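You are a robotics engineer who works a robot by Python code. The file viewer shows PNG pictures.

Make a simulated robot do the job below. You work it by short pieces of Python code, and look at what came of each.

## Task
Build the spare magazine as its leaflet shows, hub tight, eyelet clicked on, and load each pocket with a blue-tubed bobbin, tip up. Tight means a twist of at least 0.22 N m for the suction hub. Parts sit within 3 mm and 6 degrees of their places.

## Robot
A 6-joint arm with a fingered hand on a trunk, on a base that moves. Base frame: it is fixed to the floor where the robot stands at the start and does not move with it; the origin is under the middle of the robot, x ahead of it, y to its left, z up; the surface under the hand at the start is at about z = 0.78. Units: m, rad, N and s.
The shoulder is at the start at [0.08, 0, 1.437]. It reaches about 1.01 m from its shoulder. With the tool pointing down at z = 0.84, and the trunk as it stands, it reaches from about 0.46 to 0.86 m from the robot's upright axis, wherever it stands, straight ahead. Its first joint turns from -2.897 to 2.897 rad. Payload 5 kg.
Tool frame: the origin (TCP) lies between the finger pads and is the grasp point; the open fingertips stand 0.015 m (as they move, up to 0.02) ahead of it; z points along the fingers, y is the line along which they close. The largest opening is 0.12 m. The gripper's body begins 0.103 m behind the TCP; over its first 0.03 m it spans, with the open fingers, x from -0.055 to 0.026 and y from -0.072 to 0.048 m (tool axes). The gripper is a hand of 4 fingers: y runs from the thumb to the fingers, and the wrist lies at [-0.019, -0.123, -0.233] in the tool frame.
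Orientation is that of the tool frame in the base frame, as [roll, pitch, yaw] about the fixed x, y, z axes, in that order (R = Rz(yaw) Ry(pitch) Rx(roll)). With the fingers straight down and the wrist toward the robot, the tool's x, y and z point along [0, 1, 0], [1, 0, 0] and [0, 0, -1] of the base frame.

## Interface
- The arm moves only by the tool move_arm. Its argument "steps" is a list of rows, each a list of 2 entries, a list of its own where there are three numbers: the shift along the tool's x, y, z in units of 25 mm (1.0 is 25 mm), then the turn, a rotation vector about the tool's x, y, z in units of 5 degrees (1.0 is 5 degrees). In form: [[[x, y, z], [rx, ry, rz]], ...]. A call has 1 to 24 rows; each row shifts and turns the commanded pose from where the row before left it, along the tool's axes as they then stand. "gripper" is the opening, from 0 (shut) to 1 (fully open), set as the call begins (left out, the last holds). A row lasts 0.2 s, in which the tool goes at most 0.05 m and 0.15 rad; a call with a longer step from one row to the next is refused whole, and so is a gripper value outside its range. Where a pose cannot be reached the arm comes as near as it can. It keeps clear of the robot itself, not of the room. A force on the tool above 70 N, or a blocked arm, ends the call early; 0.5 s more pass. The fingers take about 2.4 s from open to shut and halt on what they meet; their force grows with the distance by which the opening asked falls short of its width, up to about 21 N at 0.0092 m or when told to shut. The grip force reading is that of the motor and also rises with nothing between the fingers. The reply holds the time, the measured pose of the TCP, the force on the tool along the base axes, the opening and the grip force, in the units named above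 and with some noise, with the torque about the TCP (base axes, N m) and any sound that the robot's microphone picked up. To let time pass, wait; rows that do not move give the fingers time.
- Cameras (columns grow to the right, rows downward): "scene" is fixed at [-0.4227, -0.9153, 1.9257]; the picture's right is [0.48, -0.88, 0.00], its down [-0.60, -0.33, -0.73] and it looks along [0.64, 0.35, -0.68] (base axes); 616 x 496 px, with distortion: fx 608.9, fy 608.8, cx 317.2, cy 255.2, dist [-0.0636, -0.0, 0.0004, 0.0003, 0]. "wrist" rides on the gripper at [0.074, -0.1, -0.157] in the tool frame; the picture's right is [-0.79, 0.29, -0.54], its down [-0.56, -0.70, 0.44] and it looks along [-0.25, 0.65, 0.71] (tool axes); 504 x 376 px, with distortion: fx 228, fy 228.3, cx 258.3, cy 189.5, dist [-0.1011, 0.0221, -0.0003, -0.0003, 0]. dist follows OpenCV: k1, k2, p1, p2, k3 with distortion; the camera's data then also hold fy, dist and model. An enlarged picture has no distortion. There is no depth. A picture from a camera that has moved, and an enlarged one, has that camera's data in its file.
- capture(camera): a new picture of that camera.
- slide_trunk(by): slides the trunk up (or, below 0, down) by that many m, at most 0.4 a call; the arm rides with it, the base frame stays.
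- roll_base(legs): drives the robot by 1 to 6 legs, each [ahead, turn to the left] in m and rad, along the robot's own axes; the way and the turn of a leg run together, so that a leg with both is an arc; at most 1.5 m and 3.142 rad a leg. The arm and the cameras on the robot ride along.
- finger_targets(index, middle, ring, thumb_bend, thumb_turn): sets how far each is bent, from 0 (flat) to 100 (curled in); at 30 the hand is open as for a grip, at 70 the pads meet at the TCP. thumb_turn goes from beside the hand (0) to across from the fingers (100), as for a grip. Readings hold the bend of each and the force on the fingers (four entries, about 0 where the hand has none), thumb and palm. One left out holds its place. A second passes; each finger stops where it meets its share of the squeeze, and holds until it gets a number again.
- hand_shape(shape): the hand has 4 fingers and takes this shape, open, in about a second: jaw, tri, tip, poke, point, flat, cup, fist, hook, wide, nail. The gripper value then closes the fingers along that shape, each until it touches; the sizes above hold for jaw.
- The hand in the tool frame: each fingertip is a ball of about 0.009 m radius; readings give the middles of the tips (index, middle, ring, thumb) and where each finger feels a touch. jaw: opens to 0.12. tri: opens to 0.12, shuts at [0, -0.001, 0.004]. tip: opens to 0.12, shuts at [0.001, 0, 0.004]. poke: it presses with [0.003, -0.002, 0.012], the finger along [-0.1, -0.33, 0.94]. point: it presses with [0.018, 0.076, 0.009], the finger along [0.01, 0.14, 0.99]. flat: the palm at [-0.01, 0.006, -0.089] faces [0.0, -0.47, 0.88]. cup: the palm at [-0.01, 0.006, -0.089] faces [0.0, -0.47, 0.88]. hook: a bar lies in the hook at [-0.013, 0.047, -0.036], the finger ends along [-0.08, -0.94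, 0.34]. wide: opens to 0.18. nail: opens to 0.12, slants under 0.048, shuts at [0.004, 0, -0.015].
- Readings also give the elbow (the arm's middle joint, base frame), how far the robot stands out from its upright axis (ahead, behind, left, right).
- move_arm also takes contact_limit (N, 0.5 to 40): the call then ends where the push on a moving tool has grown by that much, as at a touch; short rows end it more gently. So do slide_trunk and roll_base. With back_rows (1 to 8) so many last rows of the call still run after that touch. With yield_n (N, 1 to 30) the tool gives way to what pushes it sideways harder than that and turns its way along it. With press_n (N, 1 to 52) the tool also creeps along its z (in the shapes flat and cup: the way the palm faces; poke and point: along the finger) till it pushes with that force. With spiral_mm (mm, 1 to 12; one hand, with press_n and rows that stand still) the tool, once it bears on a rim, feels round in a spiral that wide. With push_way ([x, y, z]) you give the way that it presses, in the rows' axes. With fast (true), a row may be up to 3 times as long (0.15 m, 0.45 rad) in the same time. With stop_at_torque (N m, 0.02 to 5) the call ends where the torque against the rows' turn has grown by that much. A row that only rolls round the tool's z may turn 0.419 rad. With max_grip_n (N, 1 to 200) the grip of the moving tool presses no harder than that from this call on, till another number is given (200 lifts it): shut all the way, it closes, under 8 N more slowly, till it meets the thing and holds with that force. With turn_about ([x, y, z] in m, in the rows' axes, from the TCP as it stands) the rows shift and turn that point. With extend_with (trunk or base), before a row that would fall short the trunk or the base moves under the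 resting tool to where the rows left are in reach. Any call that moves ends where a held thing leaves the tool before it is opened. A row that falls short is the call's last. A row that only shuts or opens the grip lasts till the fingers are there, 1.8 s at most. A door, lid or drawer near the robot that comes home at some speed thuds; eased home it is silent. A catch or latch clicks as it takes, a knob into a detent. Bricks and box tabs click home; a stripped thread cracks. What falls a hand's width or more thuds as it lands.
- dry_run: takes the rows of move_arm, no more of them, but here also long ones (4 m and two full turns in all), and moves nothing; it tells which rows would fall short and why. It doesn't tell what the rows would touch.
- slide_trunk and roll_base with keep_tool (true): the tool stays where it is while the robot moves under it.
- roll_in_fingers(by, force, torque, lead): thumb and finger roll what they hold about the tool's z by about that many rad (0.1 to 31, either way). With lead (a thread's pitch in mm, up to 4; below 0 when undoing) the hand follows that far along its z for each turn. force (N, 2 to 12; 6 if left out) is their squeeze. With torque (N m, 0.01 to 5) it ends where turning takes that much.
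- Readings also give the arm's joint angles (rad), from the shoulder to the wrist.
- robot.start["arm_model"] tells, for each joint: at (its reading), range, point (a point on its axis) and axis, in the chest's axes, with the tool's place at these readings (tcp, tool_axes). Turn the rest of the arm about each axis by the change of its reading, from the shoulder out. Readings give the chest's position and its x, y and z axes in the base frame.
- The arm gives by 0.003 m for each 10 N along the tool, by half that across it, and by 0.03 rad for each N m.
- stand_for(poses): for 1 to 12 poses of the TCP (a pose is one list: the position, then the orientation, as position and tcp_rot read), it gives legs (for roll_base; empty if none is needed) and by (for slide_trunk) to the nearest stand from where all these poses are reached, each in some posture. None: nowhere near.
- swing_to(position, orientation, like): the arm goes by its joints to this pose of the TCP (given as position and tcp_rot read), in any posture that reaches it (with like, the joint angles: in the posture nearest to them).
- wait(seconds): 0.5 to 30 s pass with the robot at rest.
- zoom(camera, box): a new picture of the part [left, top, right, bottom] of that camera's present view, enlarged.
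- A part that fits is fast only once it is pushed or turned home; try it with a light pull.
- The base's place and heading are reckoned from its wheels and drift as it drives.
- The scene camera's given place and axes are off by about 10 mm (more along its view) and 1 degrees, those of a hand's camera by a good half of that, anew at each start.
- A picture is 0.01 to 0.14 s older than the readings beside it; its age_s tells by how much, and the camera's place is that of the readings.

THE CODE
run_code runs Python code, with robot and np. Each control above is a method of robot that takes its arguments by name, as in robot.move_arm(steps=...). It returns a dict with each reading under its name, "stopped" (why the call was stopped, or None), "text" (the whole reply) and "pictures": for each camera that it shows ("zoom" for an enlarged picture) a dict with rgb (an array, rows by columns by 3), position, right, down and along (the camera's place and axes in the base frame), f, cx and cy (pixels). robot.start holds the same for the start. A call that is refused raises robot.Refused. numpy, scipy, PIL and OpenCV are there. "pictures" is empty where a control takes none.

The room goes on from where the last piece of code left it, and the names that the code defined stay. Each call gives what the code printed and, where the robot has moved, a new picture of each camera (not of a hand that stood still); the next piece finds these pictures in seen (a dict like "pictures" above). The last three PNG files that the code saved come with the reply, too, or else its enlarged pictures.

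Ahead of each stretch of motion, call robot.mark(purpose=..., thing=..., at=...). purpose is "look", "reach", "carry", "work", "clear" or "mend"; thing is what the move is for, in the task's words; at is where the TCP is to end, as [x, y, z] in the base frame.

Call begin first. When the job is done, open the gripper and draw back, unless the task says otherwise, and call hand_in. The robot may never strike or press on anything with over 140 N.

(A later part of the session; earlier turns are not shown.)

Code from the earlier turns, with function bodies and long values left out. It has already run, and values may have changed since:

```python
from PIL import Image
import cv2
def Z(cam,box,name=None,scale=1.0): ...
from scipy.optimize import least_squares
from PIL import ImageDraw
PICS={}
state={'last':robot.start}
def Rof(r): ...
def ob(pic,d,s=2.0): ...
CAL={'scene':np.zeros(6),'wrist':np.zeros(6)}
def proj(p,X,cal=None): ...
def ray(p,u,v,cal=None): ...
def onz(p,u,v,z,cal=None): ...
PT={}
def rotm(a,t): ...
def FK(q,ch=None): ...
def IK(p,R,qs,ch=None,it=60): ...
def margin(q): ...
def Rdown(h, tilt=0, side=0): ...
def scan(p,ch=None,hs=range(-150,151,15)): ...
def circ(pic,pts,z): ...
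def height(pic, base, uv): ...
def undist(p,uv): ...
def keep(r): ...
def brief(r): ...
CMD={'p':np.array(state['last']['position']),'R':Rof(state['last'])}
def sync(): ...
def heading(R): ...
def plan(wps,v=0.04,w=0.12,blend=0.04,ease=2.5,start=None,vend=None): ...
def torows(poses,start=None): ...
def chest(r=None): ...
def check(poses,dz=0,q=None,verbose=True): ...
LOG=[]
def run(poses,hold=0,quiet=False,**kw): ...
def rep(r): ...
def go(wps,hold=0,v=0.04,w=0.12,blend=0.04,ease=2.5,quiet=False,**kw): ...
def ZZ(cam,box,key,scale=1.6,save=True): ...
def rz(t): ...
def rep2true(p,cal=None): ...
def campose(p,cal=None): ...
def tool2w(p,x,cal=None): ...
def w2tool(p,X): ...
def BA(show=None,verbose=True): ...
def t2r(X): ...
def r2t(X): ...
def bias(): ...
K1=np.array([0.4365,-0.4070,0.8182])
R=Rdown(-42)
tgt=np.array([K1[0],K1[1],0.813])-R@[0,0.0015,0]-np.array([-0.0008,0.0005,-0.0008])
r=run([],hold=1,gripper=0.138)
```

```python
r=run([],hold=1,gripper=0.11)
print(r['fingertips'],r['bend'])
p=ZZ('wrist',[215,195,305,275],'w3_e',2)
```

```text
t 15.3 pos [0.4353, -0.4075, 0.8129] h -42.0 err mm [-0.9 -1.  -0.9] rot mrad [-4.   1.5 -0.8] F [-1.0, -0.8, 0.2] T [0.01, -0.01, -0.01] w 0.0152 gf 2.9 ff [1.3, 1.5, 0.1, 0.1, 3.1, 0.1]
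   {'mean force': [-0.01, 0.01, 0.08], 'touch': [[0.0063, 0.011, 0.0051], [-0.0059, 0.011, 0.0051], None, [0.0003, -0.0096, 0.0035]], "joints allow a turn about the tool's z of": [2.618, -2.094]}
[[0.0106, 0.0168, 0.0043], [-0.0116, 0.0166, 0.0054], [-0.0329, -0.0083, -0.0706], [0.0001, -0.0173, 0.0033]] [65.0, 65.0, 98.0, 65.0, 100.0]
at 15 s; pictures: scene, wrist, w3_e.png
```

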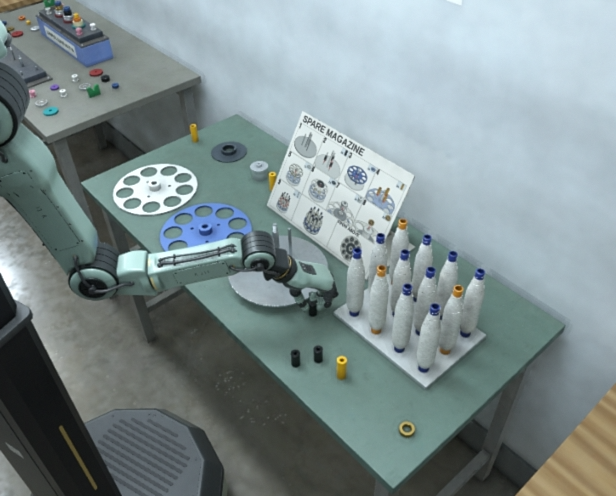

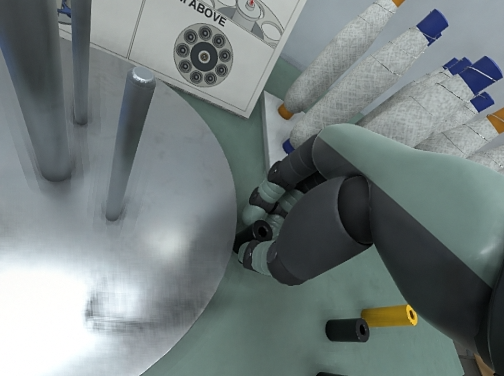

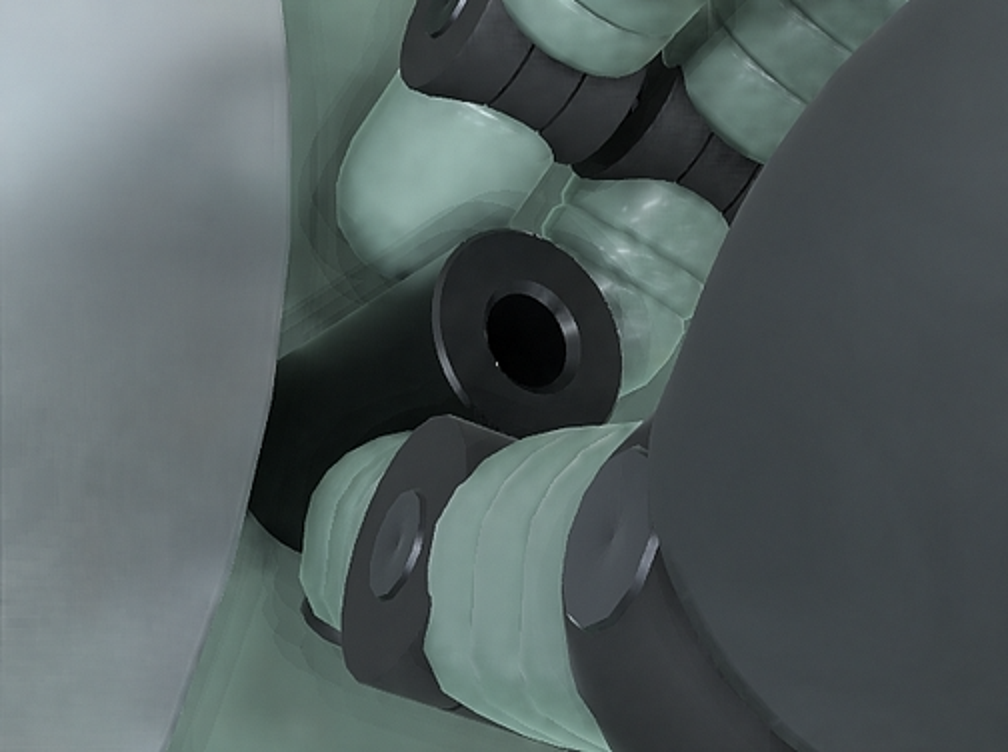

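```python
BA(['rA','rB','rC','post','k2','k3','y1'])
rC=PT['rC']; R=Rdown(-45)
tgt=np.array([rC[0],rC[1],0.968])-R@[0.0003,0.0013,0]-np.array([-0.0009,-0.0008,-0.0009])
robot.mark(purpose='carry',thing='black spacer',at=[tgt[0],tgt[1],0.88])
r=go([(CMD['p']+[0,0,0.06],-42),(tgt+[-0.012,-0.035,0.008],-45),(tgt,-45)],v=0.03,blend=0.03)
print(r['fingertips'])
def boxat(cam,X,w,h=None):
    pp=dict(seen_last(cam)); 
    A=np.stack([pp['right'],pp['down'],pp['along']],1); c=CAL[cam]
    pos=pp['position']+A@c[:3]; A=A@rotm(c[3:]+1e-12,np.linalg.norm(c[3:]))
    q=((t2r(X) if cam=='wrist' else np.asarray(X))-pos)@A
    K=np.array([[pp['f'],0,pp['cx']],[0,pp['fy'],pp['cy']],[0,0,1]])
    uv=cv2.projectPoints(q.reshape(1,3),np.zeros(3),np.zeros(3),K,np.array(pp['dist']))[0].ravel()
    H,W=pp['rgb'].shape[:2]; h=h or w*H/W
    l=min(max(0,uv[0]-w/2),W-w); t=min(max(0,uv[1]-h/2),H-h)
    return [l,t,l+w,t+h]
def seen_last(cam):
    pc=state['last'].get('pictures') or {}
    if cam not in pc:
        pc=dict(pc); pc[cam]=robot.capture(camera=cam)['pictures'][cam]; state['last']['pictures']=pc
    return pc[cam]
def ZA(cam,X,w,key,scale=1.6,save=True): return ZZ(cam,boxat(cam,X,w),key,scale,save)
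p=ZA('wrist',rC+[0,0,0.02],84,'w4_a',2)
p=ZA('scene',rC+[0,0,0.02],60,'s4_a',1.6)
print(proj('w4_a',rC),proj('s4_a',rC))
```

```text
cost 17.1 n 218
{'scene': array([-0.0043,  0.0018, -0.0031, -0.0065, -0.0089,  0.0061]), 'wrist': array([ 0.0004,  0.0014, -0.005 , -0.0006,  0.005 , -0.0013])} 
 sd [0.0041 0.0027 0.0031 0.0018 0.0029 0.0023 0.0007 0.0007 0.0009 0.0023 0.0024 0.0026]
DR {0: array([0., 0., 0.])} []
rA [ 0.4916 -0.2249  0.9267] [0.0007 0.0006 0.001 ]
rB [ 0.5416 -0.2825  0.9266] [0.0007 0.0007 0.001 ]
rC [ 0.4669 -0.2967  0.9267] [0.0006 0.0005 0.0009]
post [ 0.4998 -0.2682  0.9652] [0.0007 0.0006 0.001 ]
k2 [ 0.3182 -0.4877  0.8182] [0.0008 0.0006 0.0009]
k3 [ 0.2829 -0.4481  0.8183] [0.0007 0.0006 0.0009]
y1 [ 0.3035 -0.5559  0.8379] [0.0009 0.0007 0.001 ]
res w1_a k3 [-0.8525  1.6925]
res s_hand [ 0.     -0.0693  0.0016] [ 1.0756 -1.5103]
t 18.0 pos [0.4658, -0.2967, 0.9688] h -44.9 err mm [-0.9 -1.5 -0.1] rot mrad [ 1.7 -2.5  2.6] F [-0.4, 0.2, 0.2] T [-0.03, 0.03, -0.02] w 0.0162 gf 5.1 ff [1.8, 2.1, 0.0, 0.0, 4.0, 0.0]
   {'touch': [[0.0062, 0.0114, 0.0047], [-0.0055, 0.0108, 0.0047], None, [0.0002, -0.0075, 0.0033]], "joints allow a turn about the tool's z of": [1.047, -1.396]}
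[[0.0108, 0.0165, 0.0039], [-0.0116, 0.0166, 0.0054], [-0.0333, -0.0069, -0.0731], [0.0006, -0.0171, 0.0033]]
[395.4429 434.8819] [498.637 498.09 ]
at 18 s; pictures: scene, wrist, w4_a.png, s4_a.png
```

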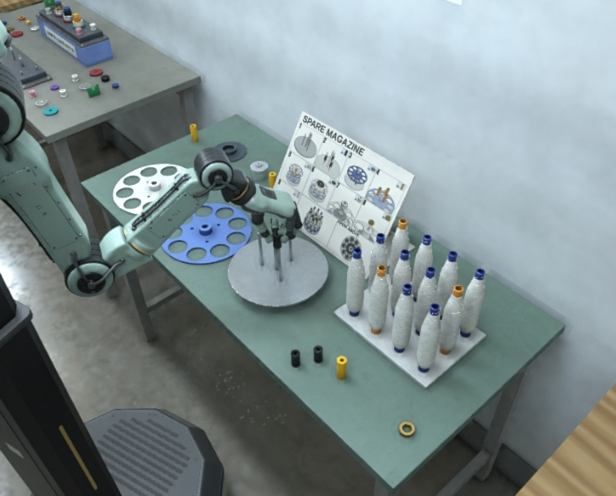

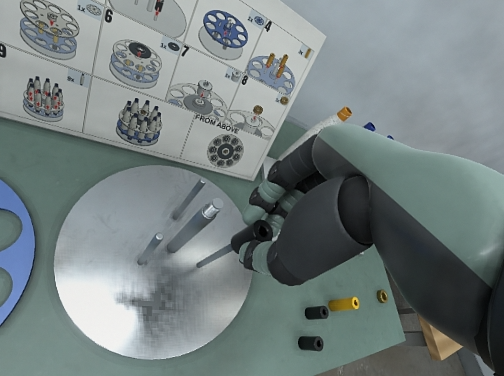

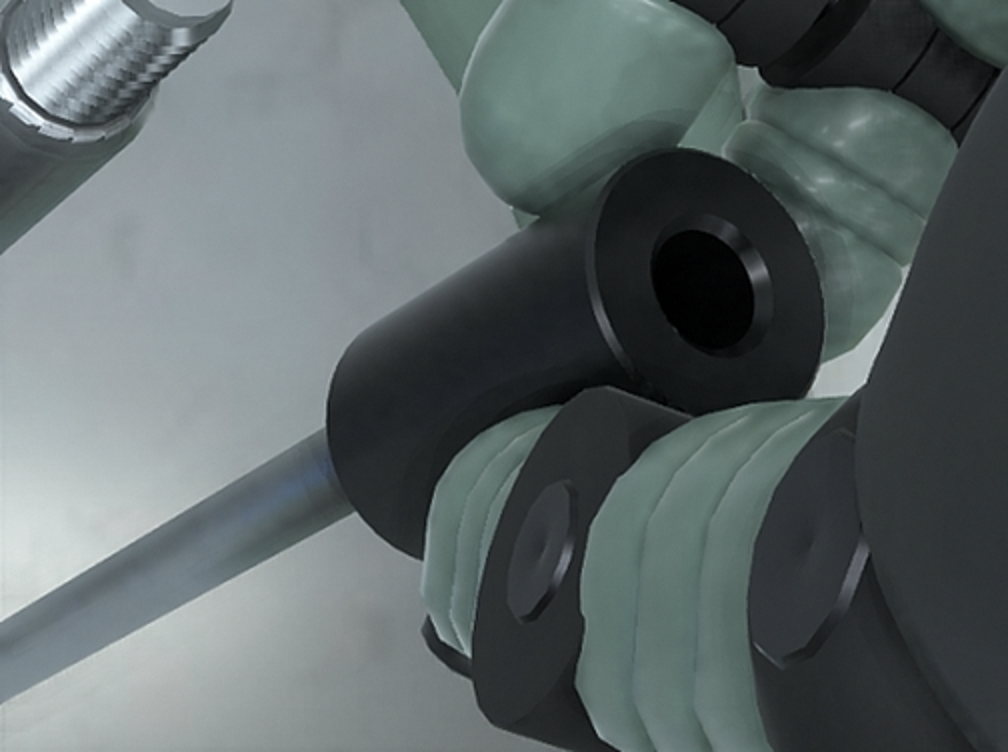

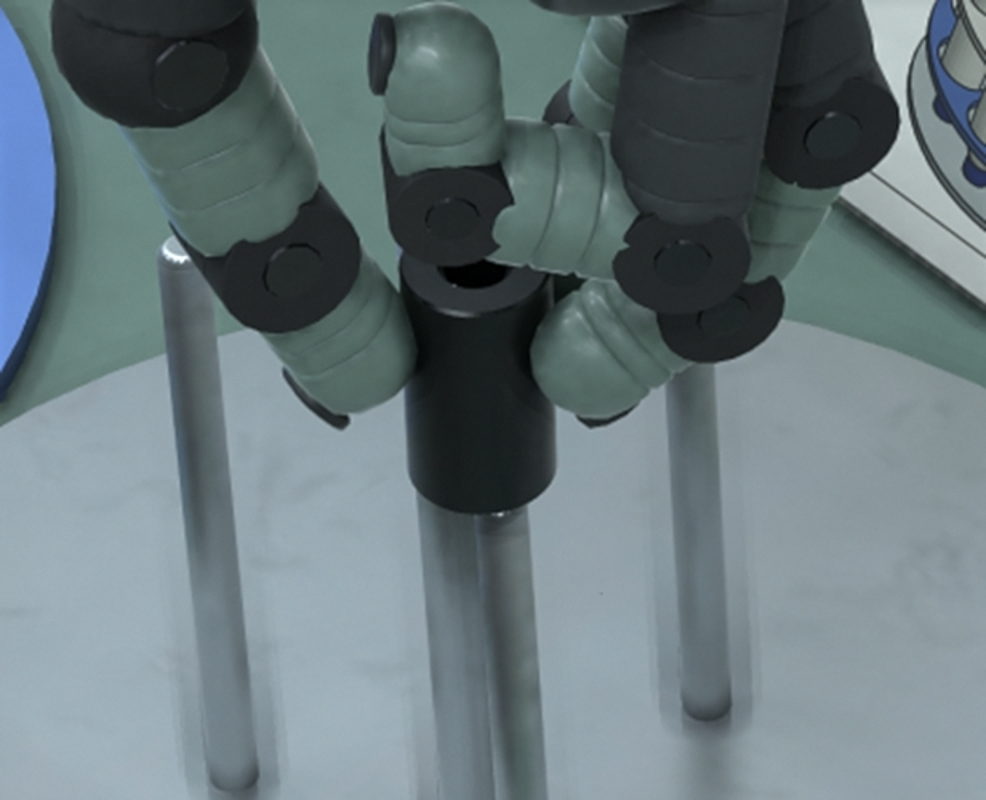

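```python
TH=np.linspace(0,2*np.pi,361)
def ring(c,r,ax=(0,0,1)):
    ax=np.array(ax,float); ax/=np.linalg.norm(ax); a=np.cross([0,1,0],ax); a/=np.linalg.norm(a); b=np.cross(ax,a)
    return np.asarray(c)+r*(np.cos(TH)[:,None]*a+np.sin(TH)[:,None]*b)
def sdist(uv,pts):
    pts=np.array(pts,float).reshape(-1,2); d=np.linalg.norm(uv[None]-pts[:,None],axis=2); i=d.argmin(1)%360
    t=uv[(i+1)%360]-uv[(i-1)%360]; n=np.c_[t[:,1],-t[:,0]]; n/=np.linalg.norm(n,axis=1)[:,None]
    return ((pts-uv[i])*n).sum(1)
def fitcyl(obs,c0,prior=None,tiltsd=0.1):
    """obs: (pic, depth below top, radius, points). Returns top centre, axis"""
    def res(x):
        ax=np.array([x[3],x[4],1]); ax/=np.linalg.norm(ax); r=[]
        for pic,dz,rad,pts in obs:
            c=x[:3]-ax*dz
            if rad==0: r.append((proj(pic,c)-pts[0])/2)
            else: r.append(sdist(proj(pic,ring(c,rad,ax)),pts)/2)
        r.append((x[:3]-c0)/(prior if prior is not None else 0.02)); r.append(x[3:]/tiltsd)
        return np.concatenate(r)
    s=least_squares(res,np.r_[c0,0,0],x_scale=[.001]*3+[.02]*2,diff_step=None)
    ax=np.array([s.x[3],s.x[4],1]); ax/=np.linalg.norm(ax)
    print('top',s.x[:3],'tilt deg',np.degrees(s.x[3:]),'rms px %.1f'%(2*np.sqrt(np.mean(s.fun**2))))
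    return s.x[:3],ax
def overlay(pic,curves=(),pts=(),name=None):
    p=PICS[pic]; im=Image.fromarray(p['rgb']); im=im.resize((int(round(im.width*p['scale'])),int(round(im.height*p['scale']))),Image.BICUBIC)
    d=ImageDraw.Draw(im)
    for c in curves:
        for u,v in proj(pic,c)[::4]: d.ellipse([u-1,v-1,u+1,v+1],fill=(255,0,0))
    for X in pts:
        u,v=proj(pic,X); d.line([u-6,v,u+6,v],fill=(255,0,255)); d.line([u,v-6,u,v+6],fill=(255,0,255))
    im.save((name or pic+'_o')+'.png')
c,ax=fitcyl([('s4_a',0.0005,0.011,[(400,265),(476,319),(552,272)]),('s4_a',0.0375,0.011,[(408,462),(482,514),(556,465),(430,498),(535,498)]),
 ('w4_a',0.0005,0.011,[(680,148),(825,320),(770,185),(585,270),(612,178),(612,360)]),('w4_a',0,0,[(711,285)]),('w4_a',0.0375,0.011,[(327,410),(360,335),(357,512),(410,555)])],tool2w('w4_a',[0,0.001,-0.005]))
print('in tool',w2tool('w4_a',c),w2tool('w4_a',c-ax*0.038),'bottom - rod',c-ax*0.038-rC)
cv=[ring(c,0.011,ax),ring(c-ax*0.038,0.011,ax)]+[ring(rC-[0,0,d],0.0035) for d in (0.002,0.03,0.06)]
overlay('w4_a',cv); overlay('s4_a',cv,[PT['rA'],PT['rB0'],PT['rA0']])
p=ZZ('wrist',[130,165,235,275],'w4_b',2)
for n in ['rA','rB','post','rC0','rA0']: print(n,proj('w4_b',PT[n]))
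```

```text
top [ 0.4651 -0.2973  0.9736] tilt deg [ 0.6467 -2.8305] rms px 3.2
in tool [-0.001  -0.0001 -0.0048] [-0.     -0.0017  0.0332] bottom - rod [-0.0023  0.0012  0.0089]
rA [358.2825 480.3855]
rB [657.8394 108.0427]
post [757.3659 258.5081]
rC0 [624.7239 670.098 ]
rA0 [218.6983 659.6434]
at 18 s; pictures: w4_a_o.png, s4_a_o.png, w4_b.png
```

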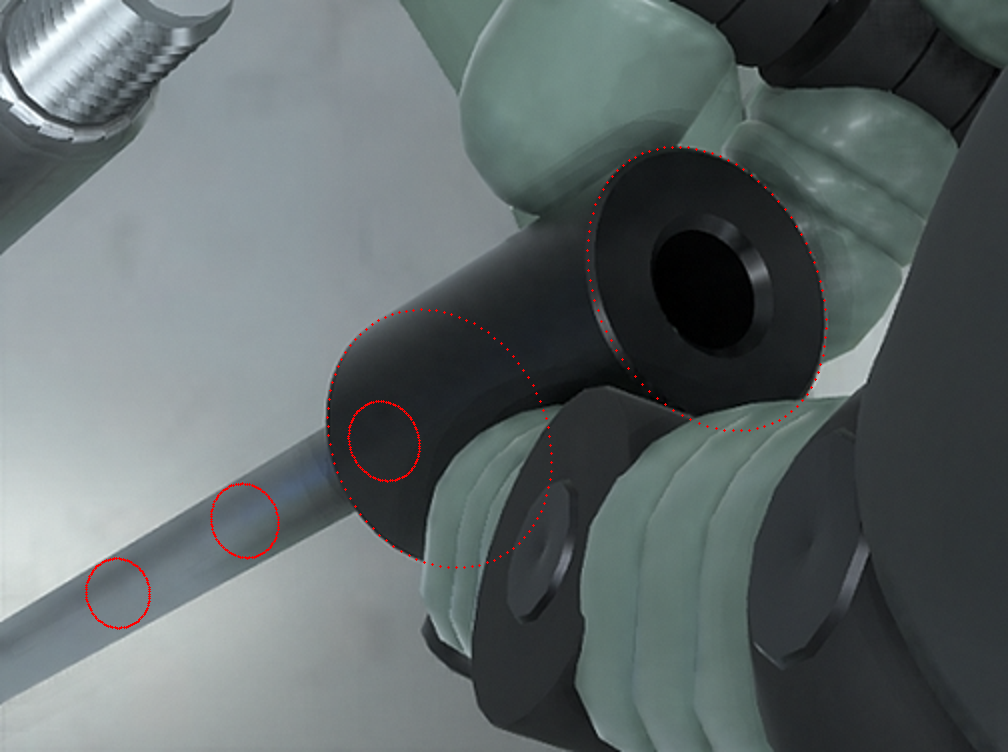

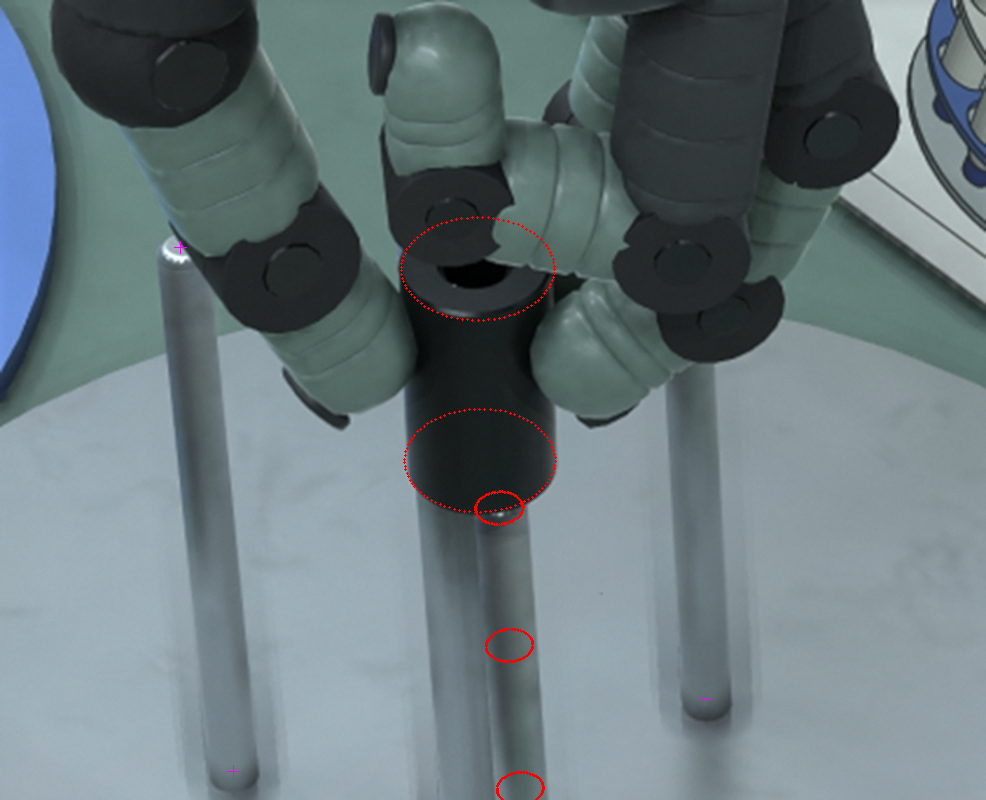

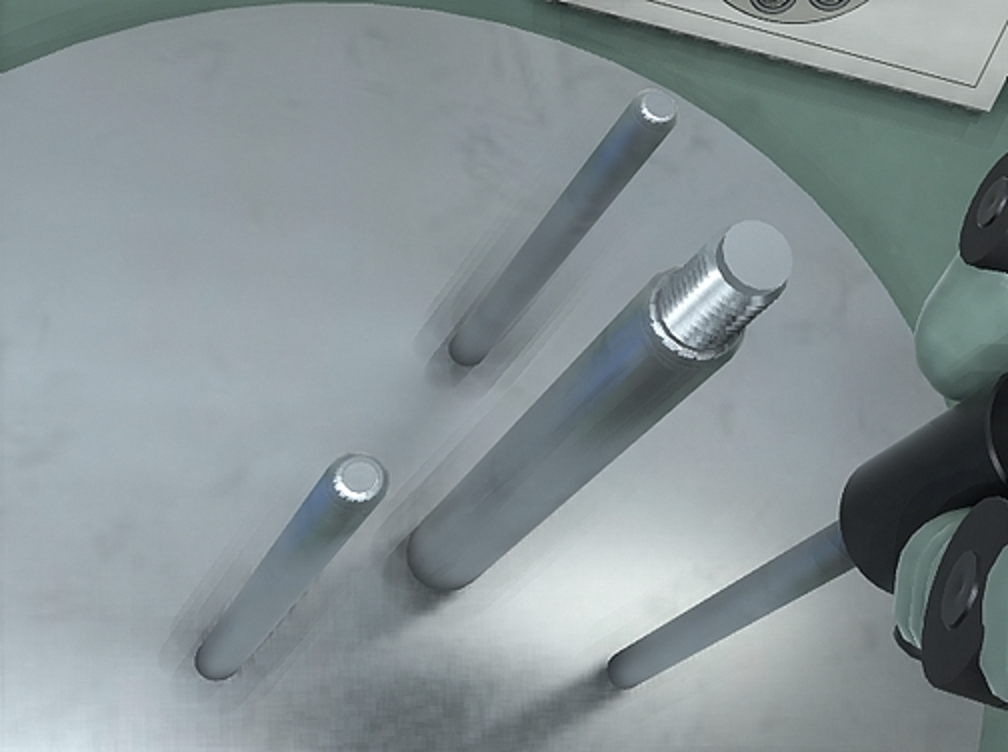

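```python
ob('w4_b',dict(rA=(361,475),rB=(657,104),post=(757,255))); ob('w4_b',dict(rC0=(626,669),rA0=(217,660),rB0=(469,346),post0=(445,550)),3)
p0=CMD['p'].copy()
a=p0+[0.0022,-0.0011,-0.005]; b=a+[0,0,-0.015]; d=p0+[0.002,0.0002,-0.045]; e=d.copy(); e[2]=0.861
r=go([(a,None),(b,None),(d,None),(e,None)],v=0.008,blend=0.003,ease=1,contact_limit=3)
print(r.get('touch'))
p=ZA('wrist',r['position'],100,'w5_a',1.6)
p=ZA('scene',r['position'],70,'s5_a',1.4)
```

```text
t 22.7 pos [0.4678, -0.2961, 0.8615] h -44.9 err mm [-0.9 -1.1  0.5] rot mrad [ 2.5 -1.7  2.6] F [-1.2, 0.4, 0.0] T [0.06, 0.0, 0.0] w 0.0149 gf 3.8 ff [1.4, 2.6, 0.0, 0.1, 3.4, 0.0]
   {'touch': [[0.0056, 0.0109, 0.0052], [-0.007, 0.0112, 0.0038], None, [-0.0006, -0.0087, 0.0042]], "joints allow a turn about the tool's z of": [1.571, -2.094]}
[[0.0056, 0.0109, 0.0052], [-0.007, 0.0112, 0.0038], None, [-0.0006, -0.0087, 0.0042]]
at 23 s; pictures: scene, wrist, w5_a.png, s5_a.png
```

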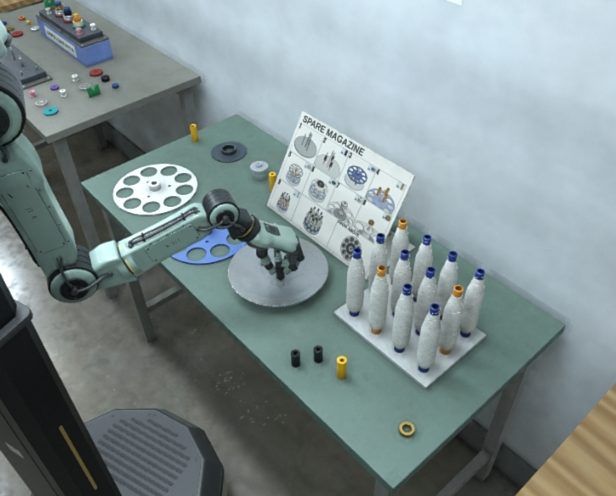

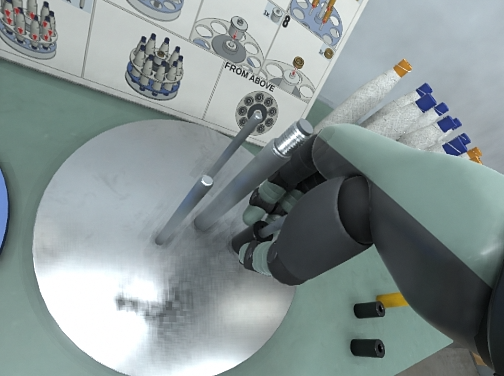

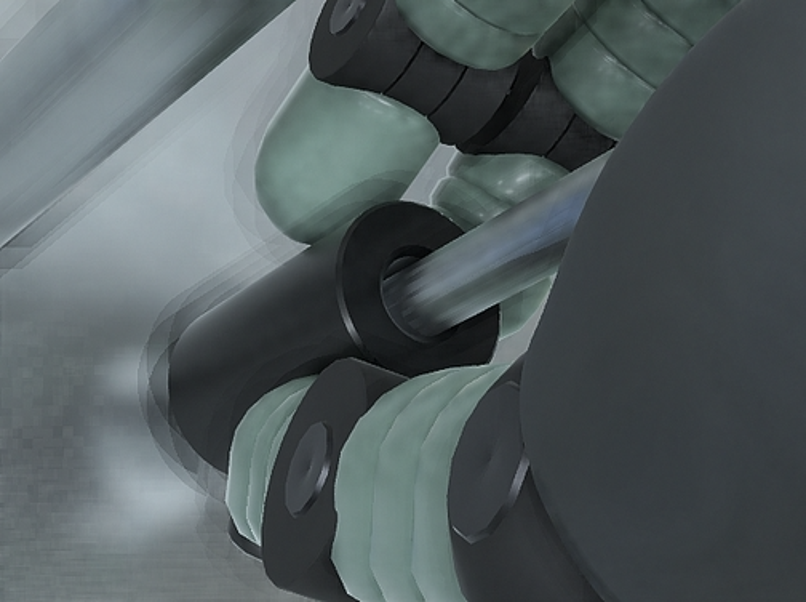

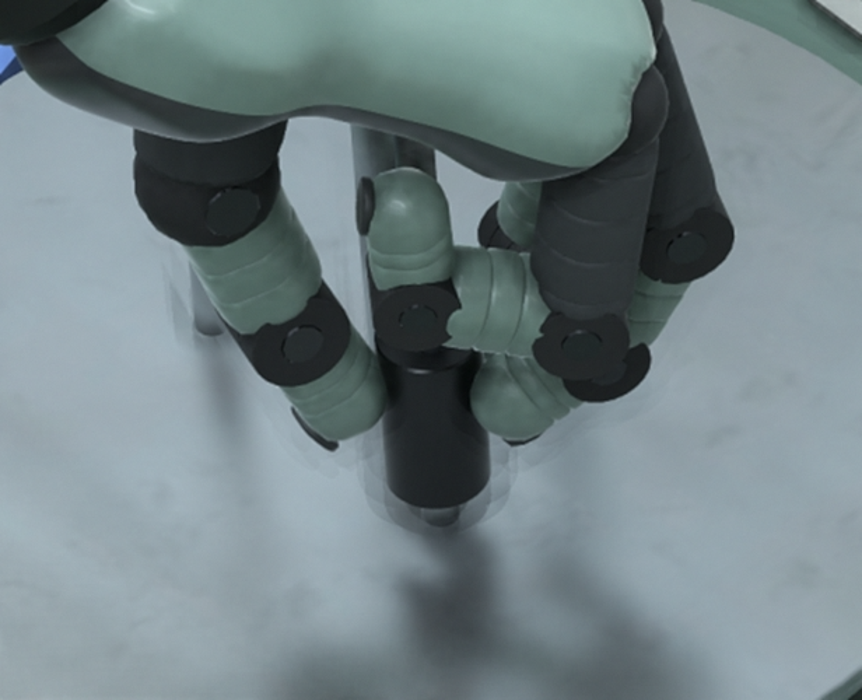

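```python
BA(['rA','rB','rC','post','k2','k3','y1'])
B0=np.array([-0.0009,-0.0008,-0.0008])
k2=PT['k2']; R=Rdown(30)
tgt=np.array([k2[0],k2[1],0.813])-R@[0,0.001,0]-B0
robot.mark(purpose='clear',thing='black spacer',at=[CMD['p'][0],CMD['p'][1],0.96])
r=run([],hold=1,gripper=0.33,quiet=True)
robot.mark(purpose='reach',thing='black spacer',at=list(tgt))
p0=CMD['p'].copy()
r=go([([p0[0],p0[1],0.985],-45),(tgt+[0.02,0.03,0.10],20),(tgt+[0,0,0.05],30),(tgt,30)],v=0.035,blend=0.03)
p=ZZ('wrist',[215,195,305,275],'w6_a',1.6)
print(proj('w6_a',k2),w2tool('w6_a',k2))
p=ZA('scene',PT['rC0'],70,'s6_a',1.2)
```

```text
cost 19.8 n 238
{'scene': array([-0.0063,  0.0022, -0.003 , -0.0062, -0.0074,  0.0072]), 'wrist': array([ 0.0003,  0.0014, -0.005 , -0.0011,  0.0062, -0.0001])} 
 sd [0.0037 0.0026 0.003  0.0018 0.0026 0.002  0.0007 0.0006 0.0009 0.0021 0.0021 0.0023]
DR {0: array([0., 0., 0.])} []
rA [ 0.4919 -0.2252  0.9268] [0.0005 0.0005 0.0009]
rB [ 0.5419 -0.2827  0.9267] [0.0005 0.0006 0.0009]
rC [ 0.467  -0.2968  0.9268] [0.0005 0.0005 0.0009]
post [ 0.5    -0.2683  0.9651] [0.0005 0.0005 0.0009]
k2 [ 0.3181 -0.4876  0.8182] [0.0007 0.0006 0.0009]
k3 [ 0.2828 -0.4479  0.8183] [0.0007 0.0006 0.0009]
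y1 [ 0.3032 -0.5557  0.838 ] [0.0009 0.0007 0.001 ]
res w1_a k3 [-0.8451  1.7063]
res s_hand [ 0.     -0.0693  0.0016] [ 1.0395 -1.506 ]
res w1_a [0.0112 0.0342 0.005 ] [-1.6002  0.0077]
t 28.6 pos [0.3172, -0.4872, 0.8131] h 30.1 err mm [-0.9  0.1 -0.7] rot mrad [-2.  -0.5  1.6] F [0.1, -0.2, -1.1] T [0.01, 0.0, -0.02] w 0.037 gf 0.0 ff [0.0, 0.0, 0.0, 0.0, 0.0, 0.0]
   {"joints allow a turn about the tool's z of": [4.189, -0.524]}
[437.6204 274.5626] [-0.0008  0.0005 -0.0051]
at 29 s; pictures: scene, wrist, w6_a.png, s6_a.png
```

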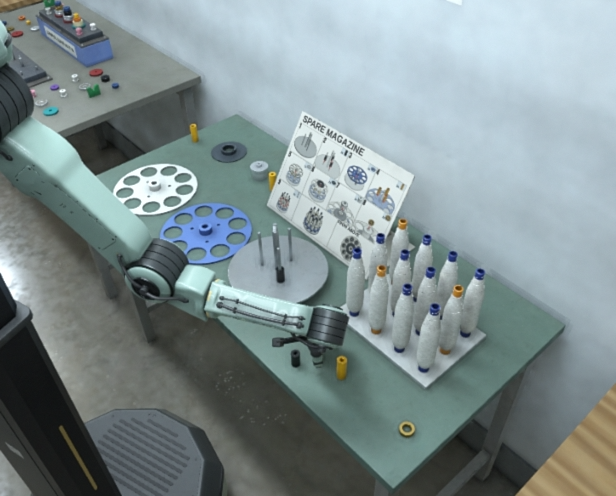

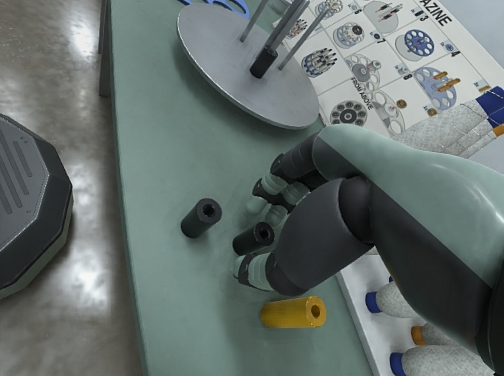

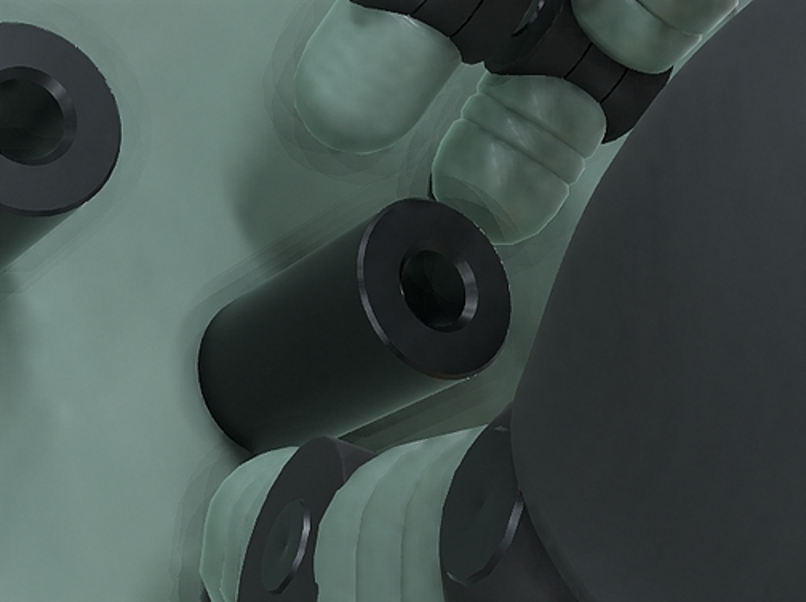

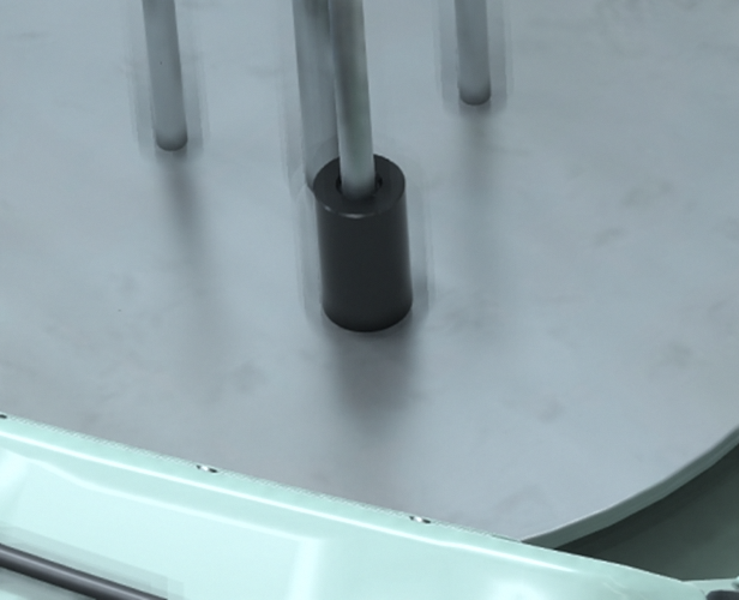

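```python
ob('w6_a',dict(k2=(439,290),k3=(27,116)),3)
print(w2tool('w6_a',onz('w6_a',439,290,0.8182)))
p=ZZ('wrist',[280,280,360,340],'w6_b',1.2)
print(proj('w6_b',PT['y1']))
r=run([],hold=1,gripper=0.165,quiet=True)
r=run([],hold=1,gripper=0.11)
assert r['finger forces'][4]>1.5
rB=PT['rB']; R=Rdown(35)
tgt=np.array([rB[0],rB[1],0.968])-R@[0,-0.0005,0]-B0
robot.mark(purpose='carry',thing='black spacer',at=[tgt[0],tgt[1],0.87])
p0=CMD['p'].copy()
r=go([(p0+[0,0,0.07],30),([0.44,-0.37,0.985],33),(tgt+[-0.005,-0.03,0.015],35),(tgt,35)],v=0.035,blend=0.03)
p=ZA('wrist',rB+[0,0,0.02],84,'w7_a',2)
p=ZA('scene',rB+[0,0,0.0],60,'s7_a',1.6)
print(proj('w7_a',rB),proj('s7_a',rB))
```

```text
[-0.0016 -0.0011 -0.0051]
[267.658  212.4697]
t 35.2 pos [0.3174, -0.4874, 0.8133] h 30.1 err mm [-0.7 -0.1 -0.5] rot mrad [-4.3 -0.6  1.6] F [0.2, 0.2, -0.4] T [0.02, 0.02, 0.02] w 0.0201 gf 0.2 ff [0.0, 0.0, 0.0, 0.0, 0.0, 0.1]
   {'mean force': [0.11, 0.13, -0.06], "joints allow a turn about the tool's z of": [4.189, -0.524]}
Traceback (most recent call last):
  File "code29", line 8, in <module>
    assert r['finger forces'][4]>1.5
           ^^^^^^^^^^^^^^^^^^^^^^^^^
AssertionError
at 35 s; pictures: scene, wrist, w6_b.png
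```

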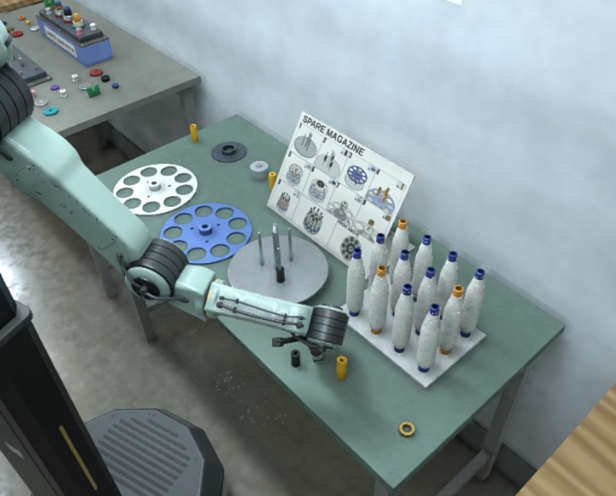

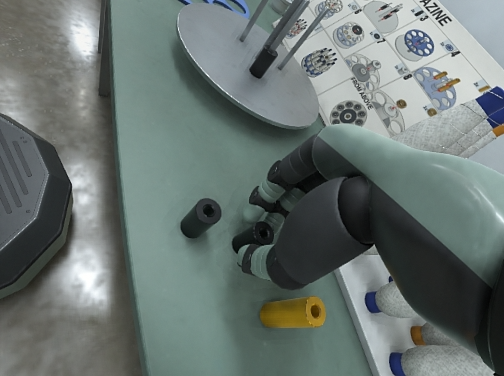

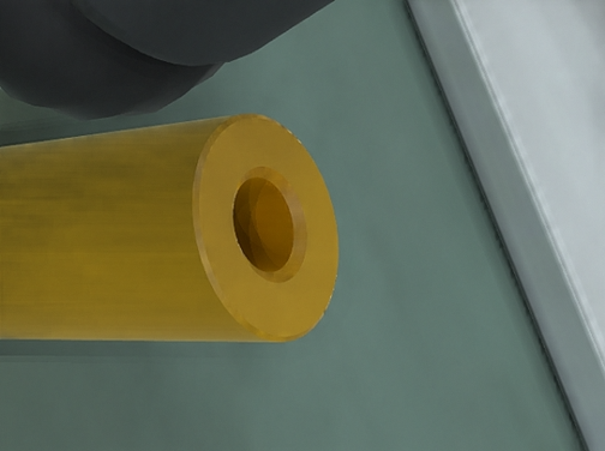

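```python
ob('w6_b',dict(y1=(270,224)),3)
for l in LOG[-3:]: print(l['time_s'],l['gripper_width'],l['grasp_force'],l['finger forces'],l['fingertips'],l['bend'],l['stopped'])
print(LOG[-1]['text'])
p=ZZ('wrist',[215,195,305,275],'w6_c',1.6)
```

```text
28.6 0.037 0.0 [0.0, 0.0, 0.0, 0.0, 0.0, 0.0] [[0.012, 0.0281, 0.0052], [-0.0128, 0.0292, 0.0047], [-0.0325, -0.0086, -0.0658], [0.0001, -0.0299, 0.0037]] [57.0, 57.0, 95.0, 58.0, 100.0] None
30.1 0.0222 0.1 [0.0, 0.6, 0.0, 0.0, 0.7, 0.0] [[0.0107, 0.0184, 0.0039], [-0.0105, 0.0199, 0.0042], [-0.0327, -0.0081, -0.067], [-0.0006, -0.0176, 0.003]] [65.0, 64.0, 96.0, 63.0, 100.0] None
35.2 0.0201 0.2 [0.0, 0.0, 0.0, 0.0, 0.0, 0.1] [[0.0113, 0.0191, 0.0049], [-0.011, 0.0178, 0.004], [-0.0326, -0.0078, -0.065], [-0.0003, -0.0202, 0.0036]] [63.0, 64.0, 95.0, 63.0, 100.0] None
time_s: 35.2
position: [0.3174, -0.4874, 0.8133]
tcp_rot: [-3.14, 0.004, 2.096]
contact_force: [0.2, 0.2, -0.4]
mean force: [0.11, 0.13, -0.06]
wrist_torque: [0.02, 0.02, 0.02]
gripper_width: 0.0201
grasp_force: 0.2
shape: tri
bend: [63.0, 64.0, 95.0, 63.0, 100.0]
finger forces: [0.0, 0.0, 0.0, 0.0, 0.0, 0.1]
fingertips: [[0.0113, 0.0191, 0.0049], [-0.011, 0.0178, 0.004], [-0.0326, -0.0078, -0.065], [-0.0003, -0.0202, 0.0036]]
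joint angles: [1.326, 0.55, 0.0, 0.946, 0.62, -1.674, -1.843]
elbow: [0.1385, -0.2387, 1.1109]
joints allow a turn about the tool's z of: [4.189, -0.524]
trunk travel left (down, up): [-0.716, 0.124]
robot x, y, heading: [-0.0019, 0.0051, 0.003]
stands out: [0.385, 0.296, 0.338, 0.619]
chest position: [-0.0004, -0.0008, 1.4363]
chest axes: [[1.0, 0.0, 0.0], [0.0, 1.0, 0.0002], [0.0, -0.0002, 1.0]]
at 37 s; pictures: w6_c.png
```

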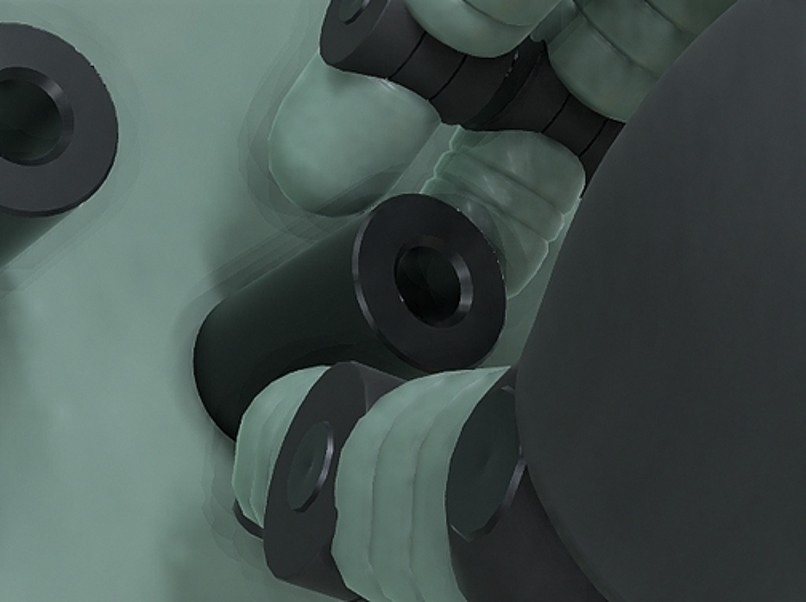

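```python
r=keep(robot.wait(seconds=0.5)); rep(r); print(r['fingertips'],r['bend'])
p=ZZ('wrist',[215,195,305,275],'w6_c',1.6)
```

```text
t 39.7 pos [0.3174, -0.4874, 0.8133] h 30.1 err mm [-0.7 -0.1 -0.5] rot mrad [-4.3 -0.6  1.6] F [0.8, -0.5, -1.2] T [0.04, 0.01, -0.01] w 0.0201 gf 0.0 ff [0.0, 0.1, 0.1, 0.0, 0.0, 0.0]
   {'mean force': [-0.13, 0.1, 0.0]}
[[0.0113, 0.0191, 0.0049], [-0.011, 0.0178, 0.004], [-0.0326, -0.0078, -0.065], [-0.0003, -0.0202, 0.0036]] [63.0, 64.0, 95.0, 63.0, 100.0]
at 40 s; pictures: scene, wrist, w6_c.png
```

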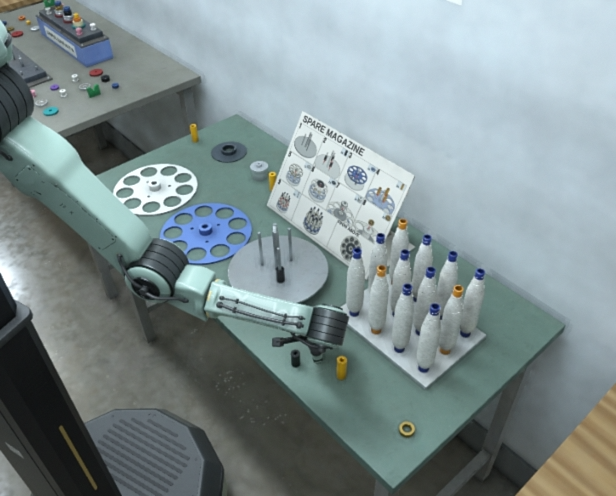

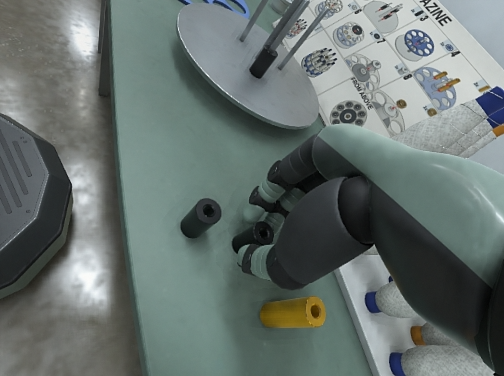

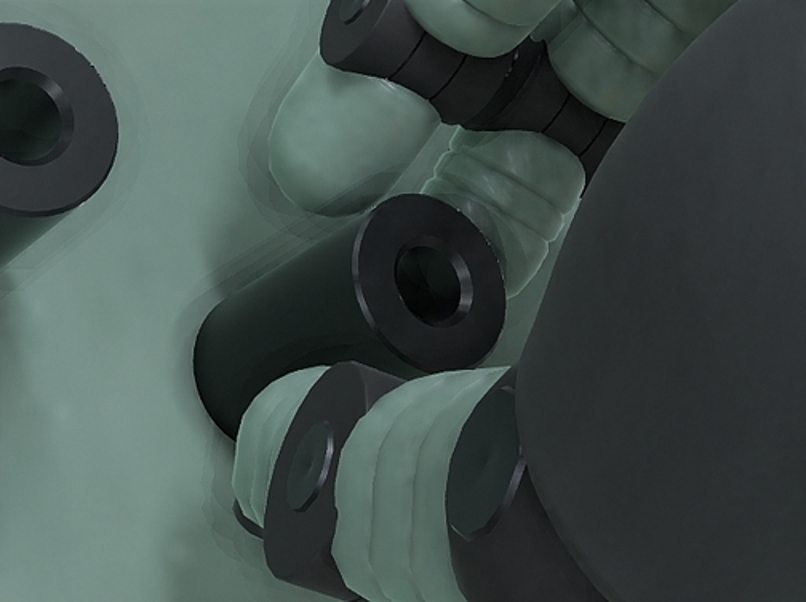

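```python
r=run([],hold=2,gripper=0.105,max_grip_n=6); print(r['fingertips'],r['bend'])
p=ZZ('wrist',[215,195,305,275],'w6_c',1.6)
```

```text
t 42.8 pos [0.3174, -0.4874, 0.8133] h 30.1 err mm [-0.7 -0.1 -0.5] rot mrad [-4.3 -0.6  1.6] F [-0.2, 0.2, 0.2] T [0.03, 0.0, 0.01] w 0.0187 gf 4.0 ff [0.7, 1.0, 0.1, 0.0, 2.0, 0.0]
   {'mean force': [-0.1, 0.15, 0.06], 'touch': [[0.0068, 0.0092, 0.0038], [-0.0064, 0.0108, 0.004], None, [-0.0005, -0.0096, 0.0024]], "joints allow a turn about the tool's z of": [4.189, -0.524]}
[[0.012, 0.0146, 0.0038], [-0.0107, 0.017, 0.0041], [-0.0333, -0.008, -0.0731], [0.0002, -0.0177, 0.0032]] [66.0, 65.0, 99.0, 63.0, 100.0]
at 43 s; pictures: scene, wrist, w6_c.png
```

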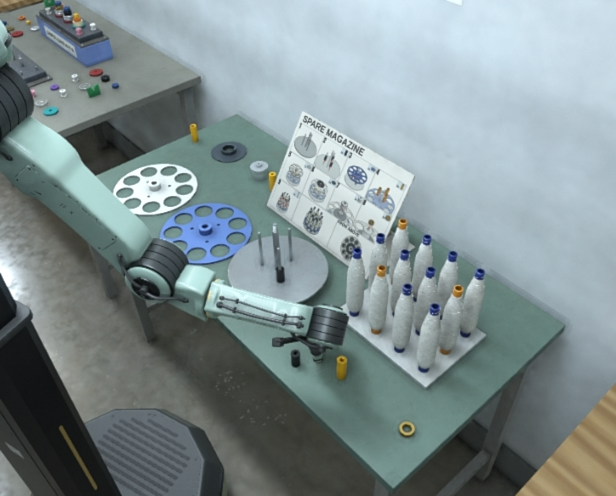

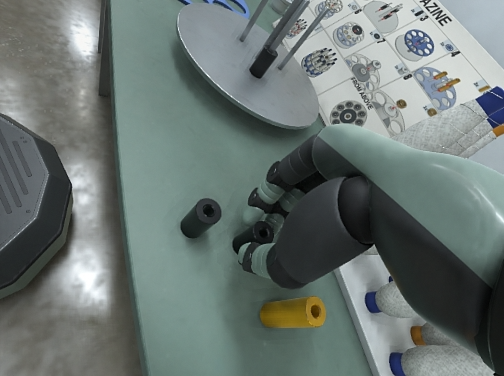

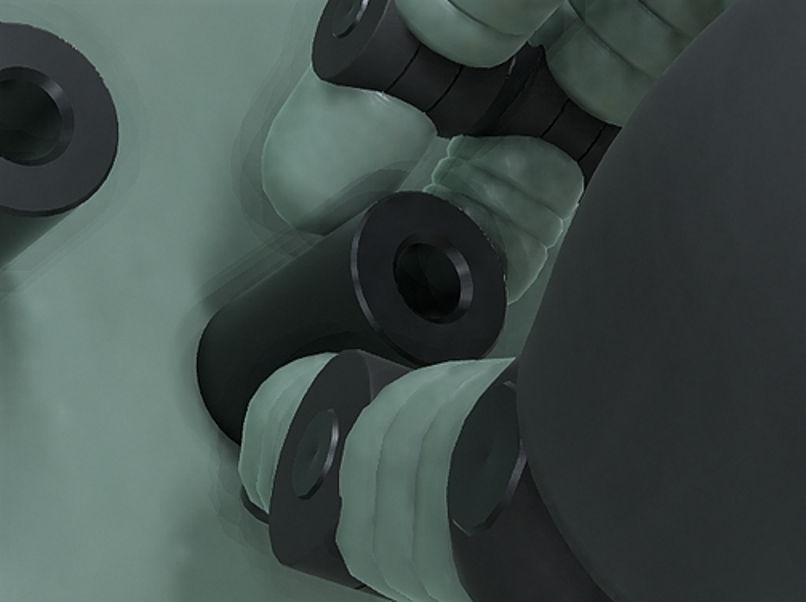

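```python
rB=PT['rB']; R=Rdown(35)
tgt=np.array([rB[0],rB[1],0.968])-R@[0,-0.0005,0]-B0
robot.mark(purpose='carry',thing='black spacer',at=[tgt[0],tgt[1],0.87])
p0=CMD['p'].copy()
r=go([(p0+[0,0,0.07],30),([0.44,-0.38,0.985],33),(tgt+[0.005,-0.03,0.015],35),(tgt,35)],v=0.035,blend=0.03)
p=ZA('wrist',rB+[0,0,0.02],84,'w7_a',2)
p=ZA('scene',rB+[0,0,0.0],60,'s7_a',1.6)
print(proj('w7_a',rB),proj('s7_a',rB))
```

```text
t 46.2 pos [0.5423, -0.2828, 0.9676] h 34.9 err mm [-0.9 -1.1 -1.2] rot mrad [-2.9 -2.8 -1.7] F [0.2, -0.3, -0.8] T [0.02, -0.02, -0.01] w 0.0151 gf 4.5 ff [1.7, 2.3, 0.0, 0.0, 3.2, 0.0]
   {'touch': [[0.006, 0.0085, 0.0044], [-0.0076, 0.0098, 0.0047], None, [-0.0028, -0.0098, 0.0028]], "joints allow a turn about the tool's z of": [2.618, -0.349]}
[388.8732 434.7994] [496.3188 406.2477]
at 46 s; pictures: scene, wrist, w7_a.png, s7_a.png
```

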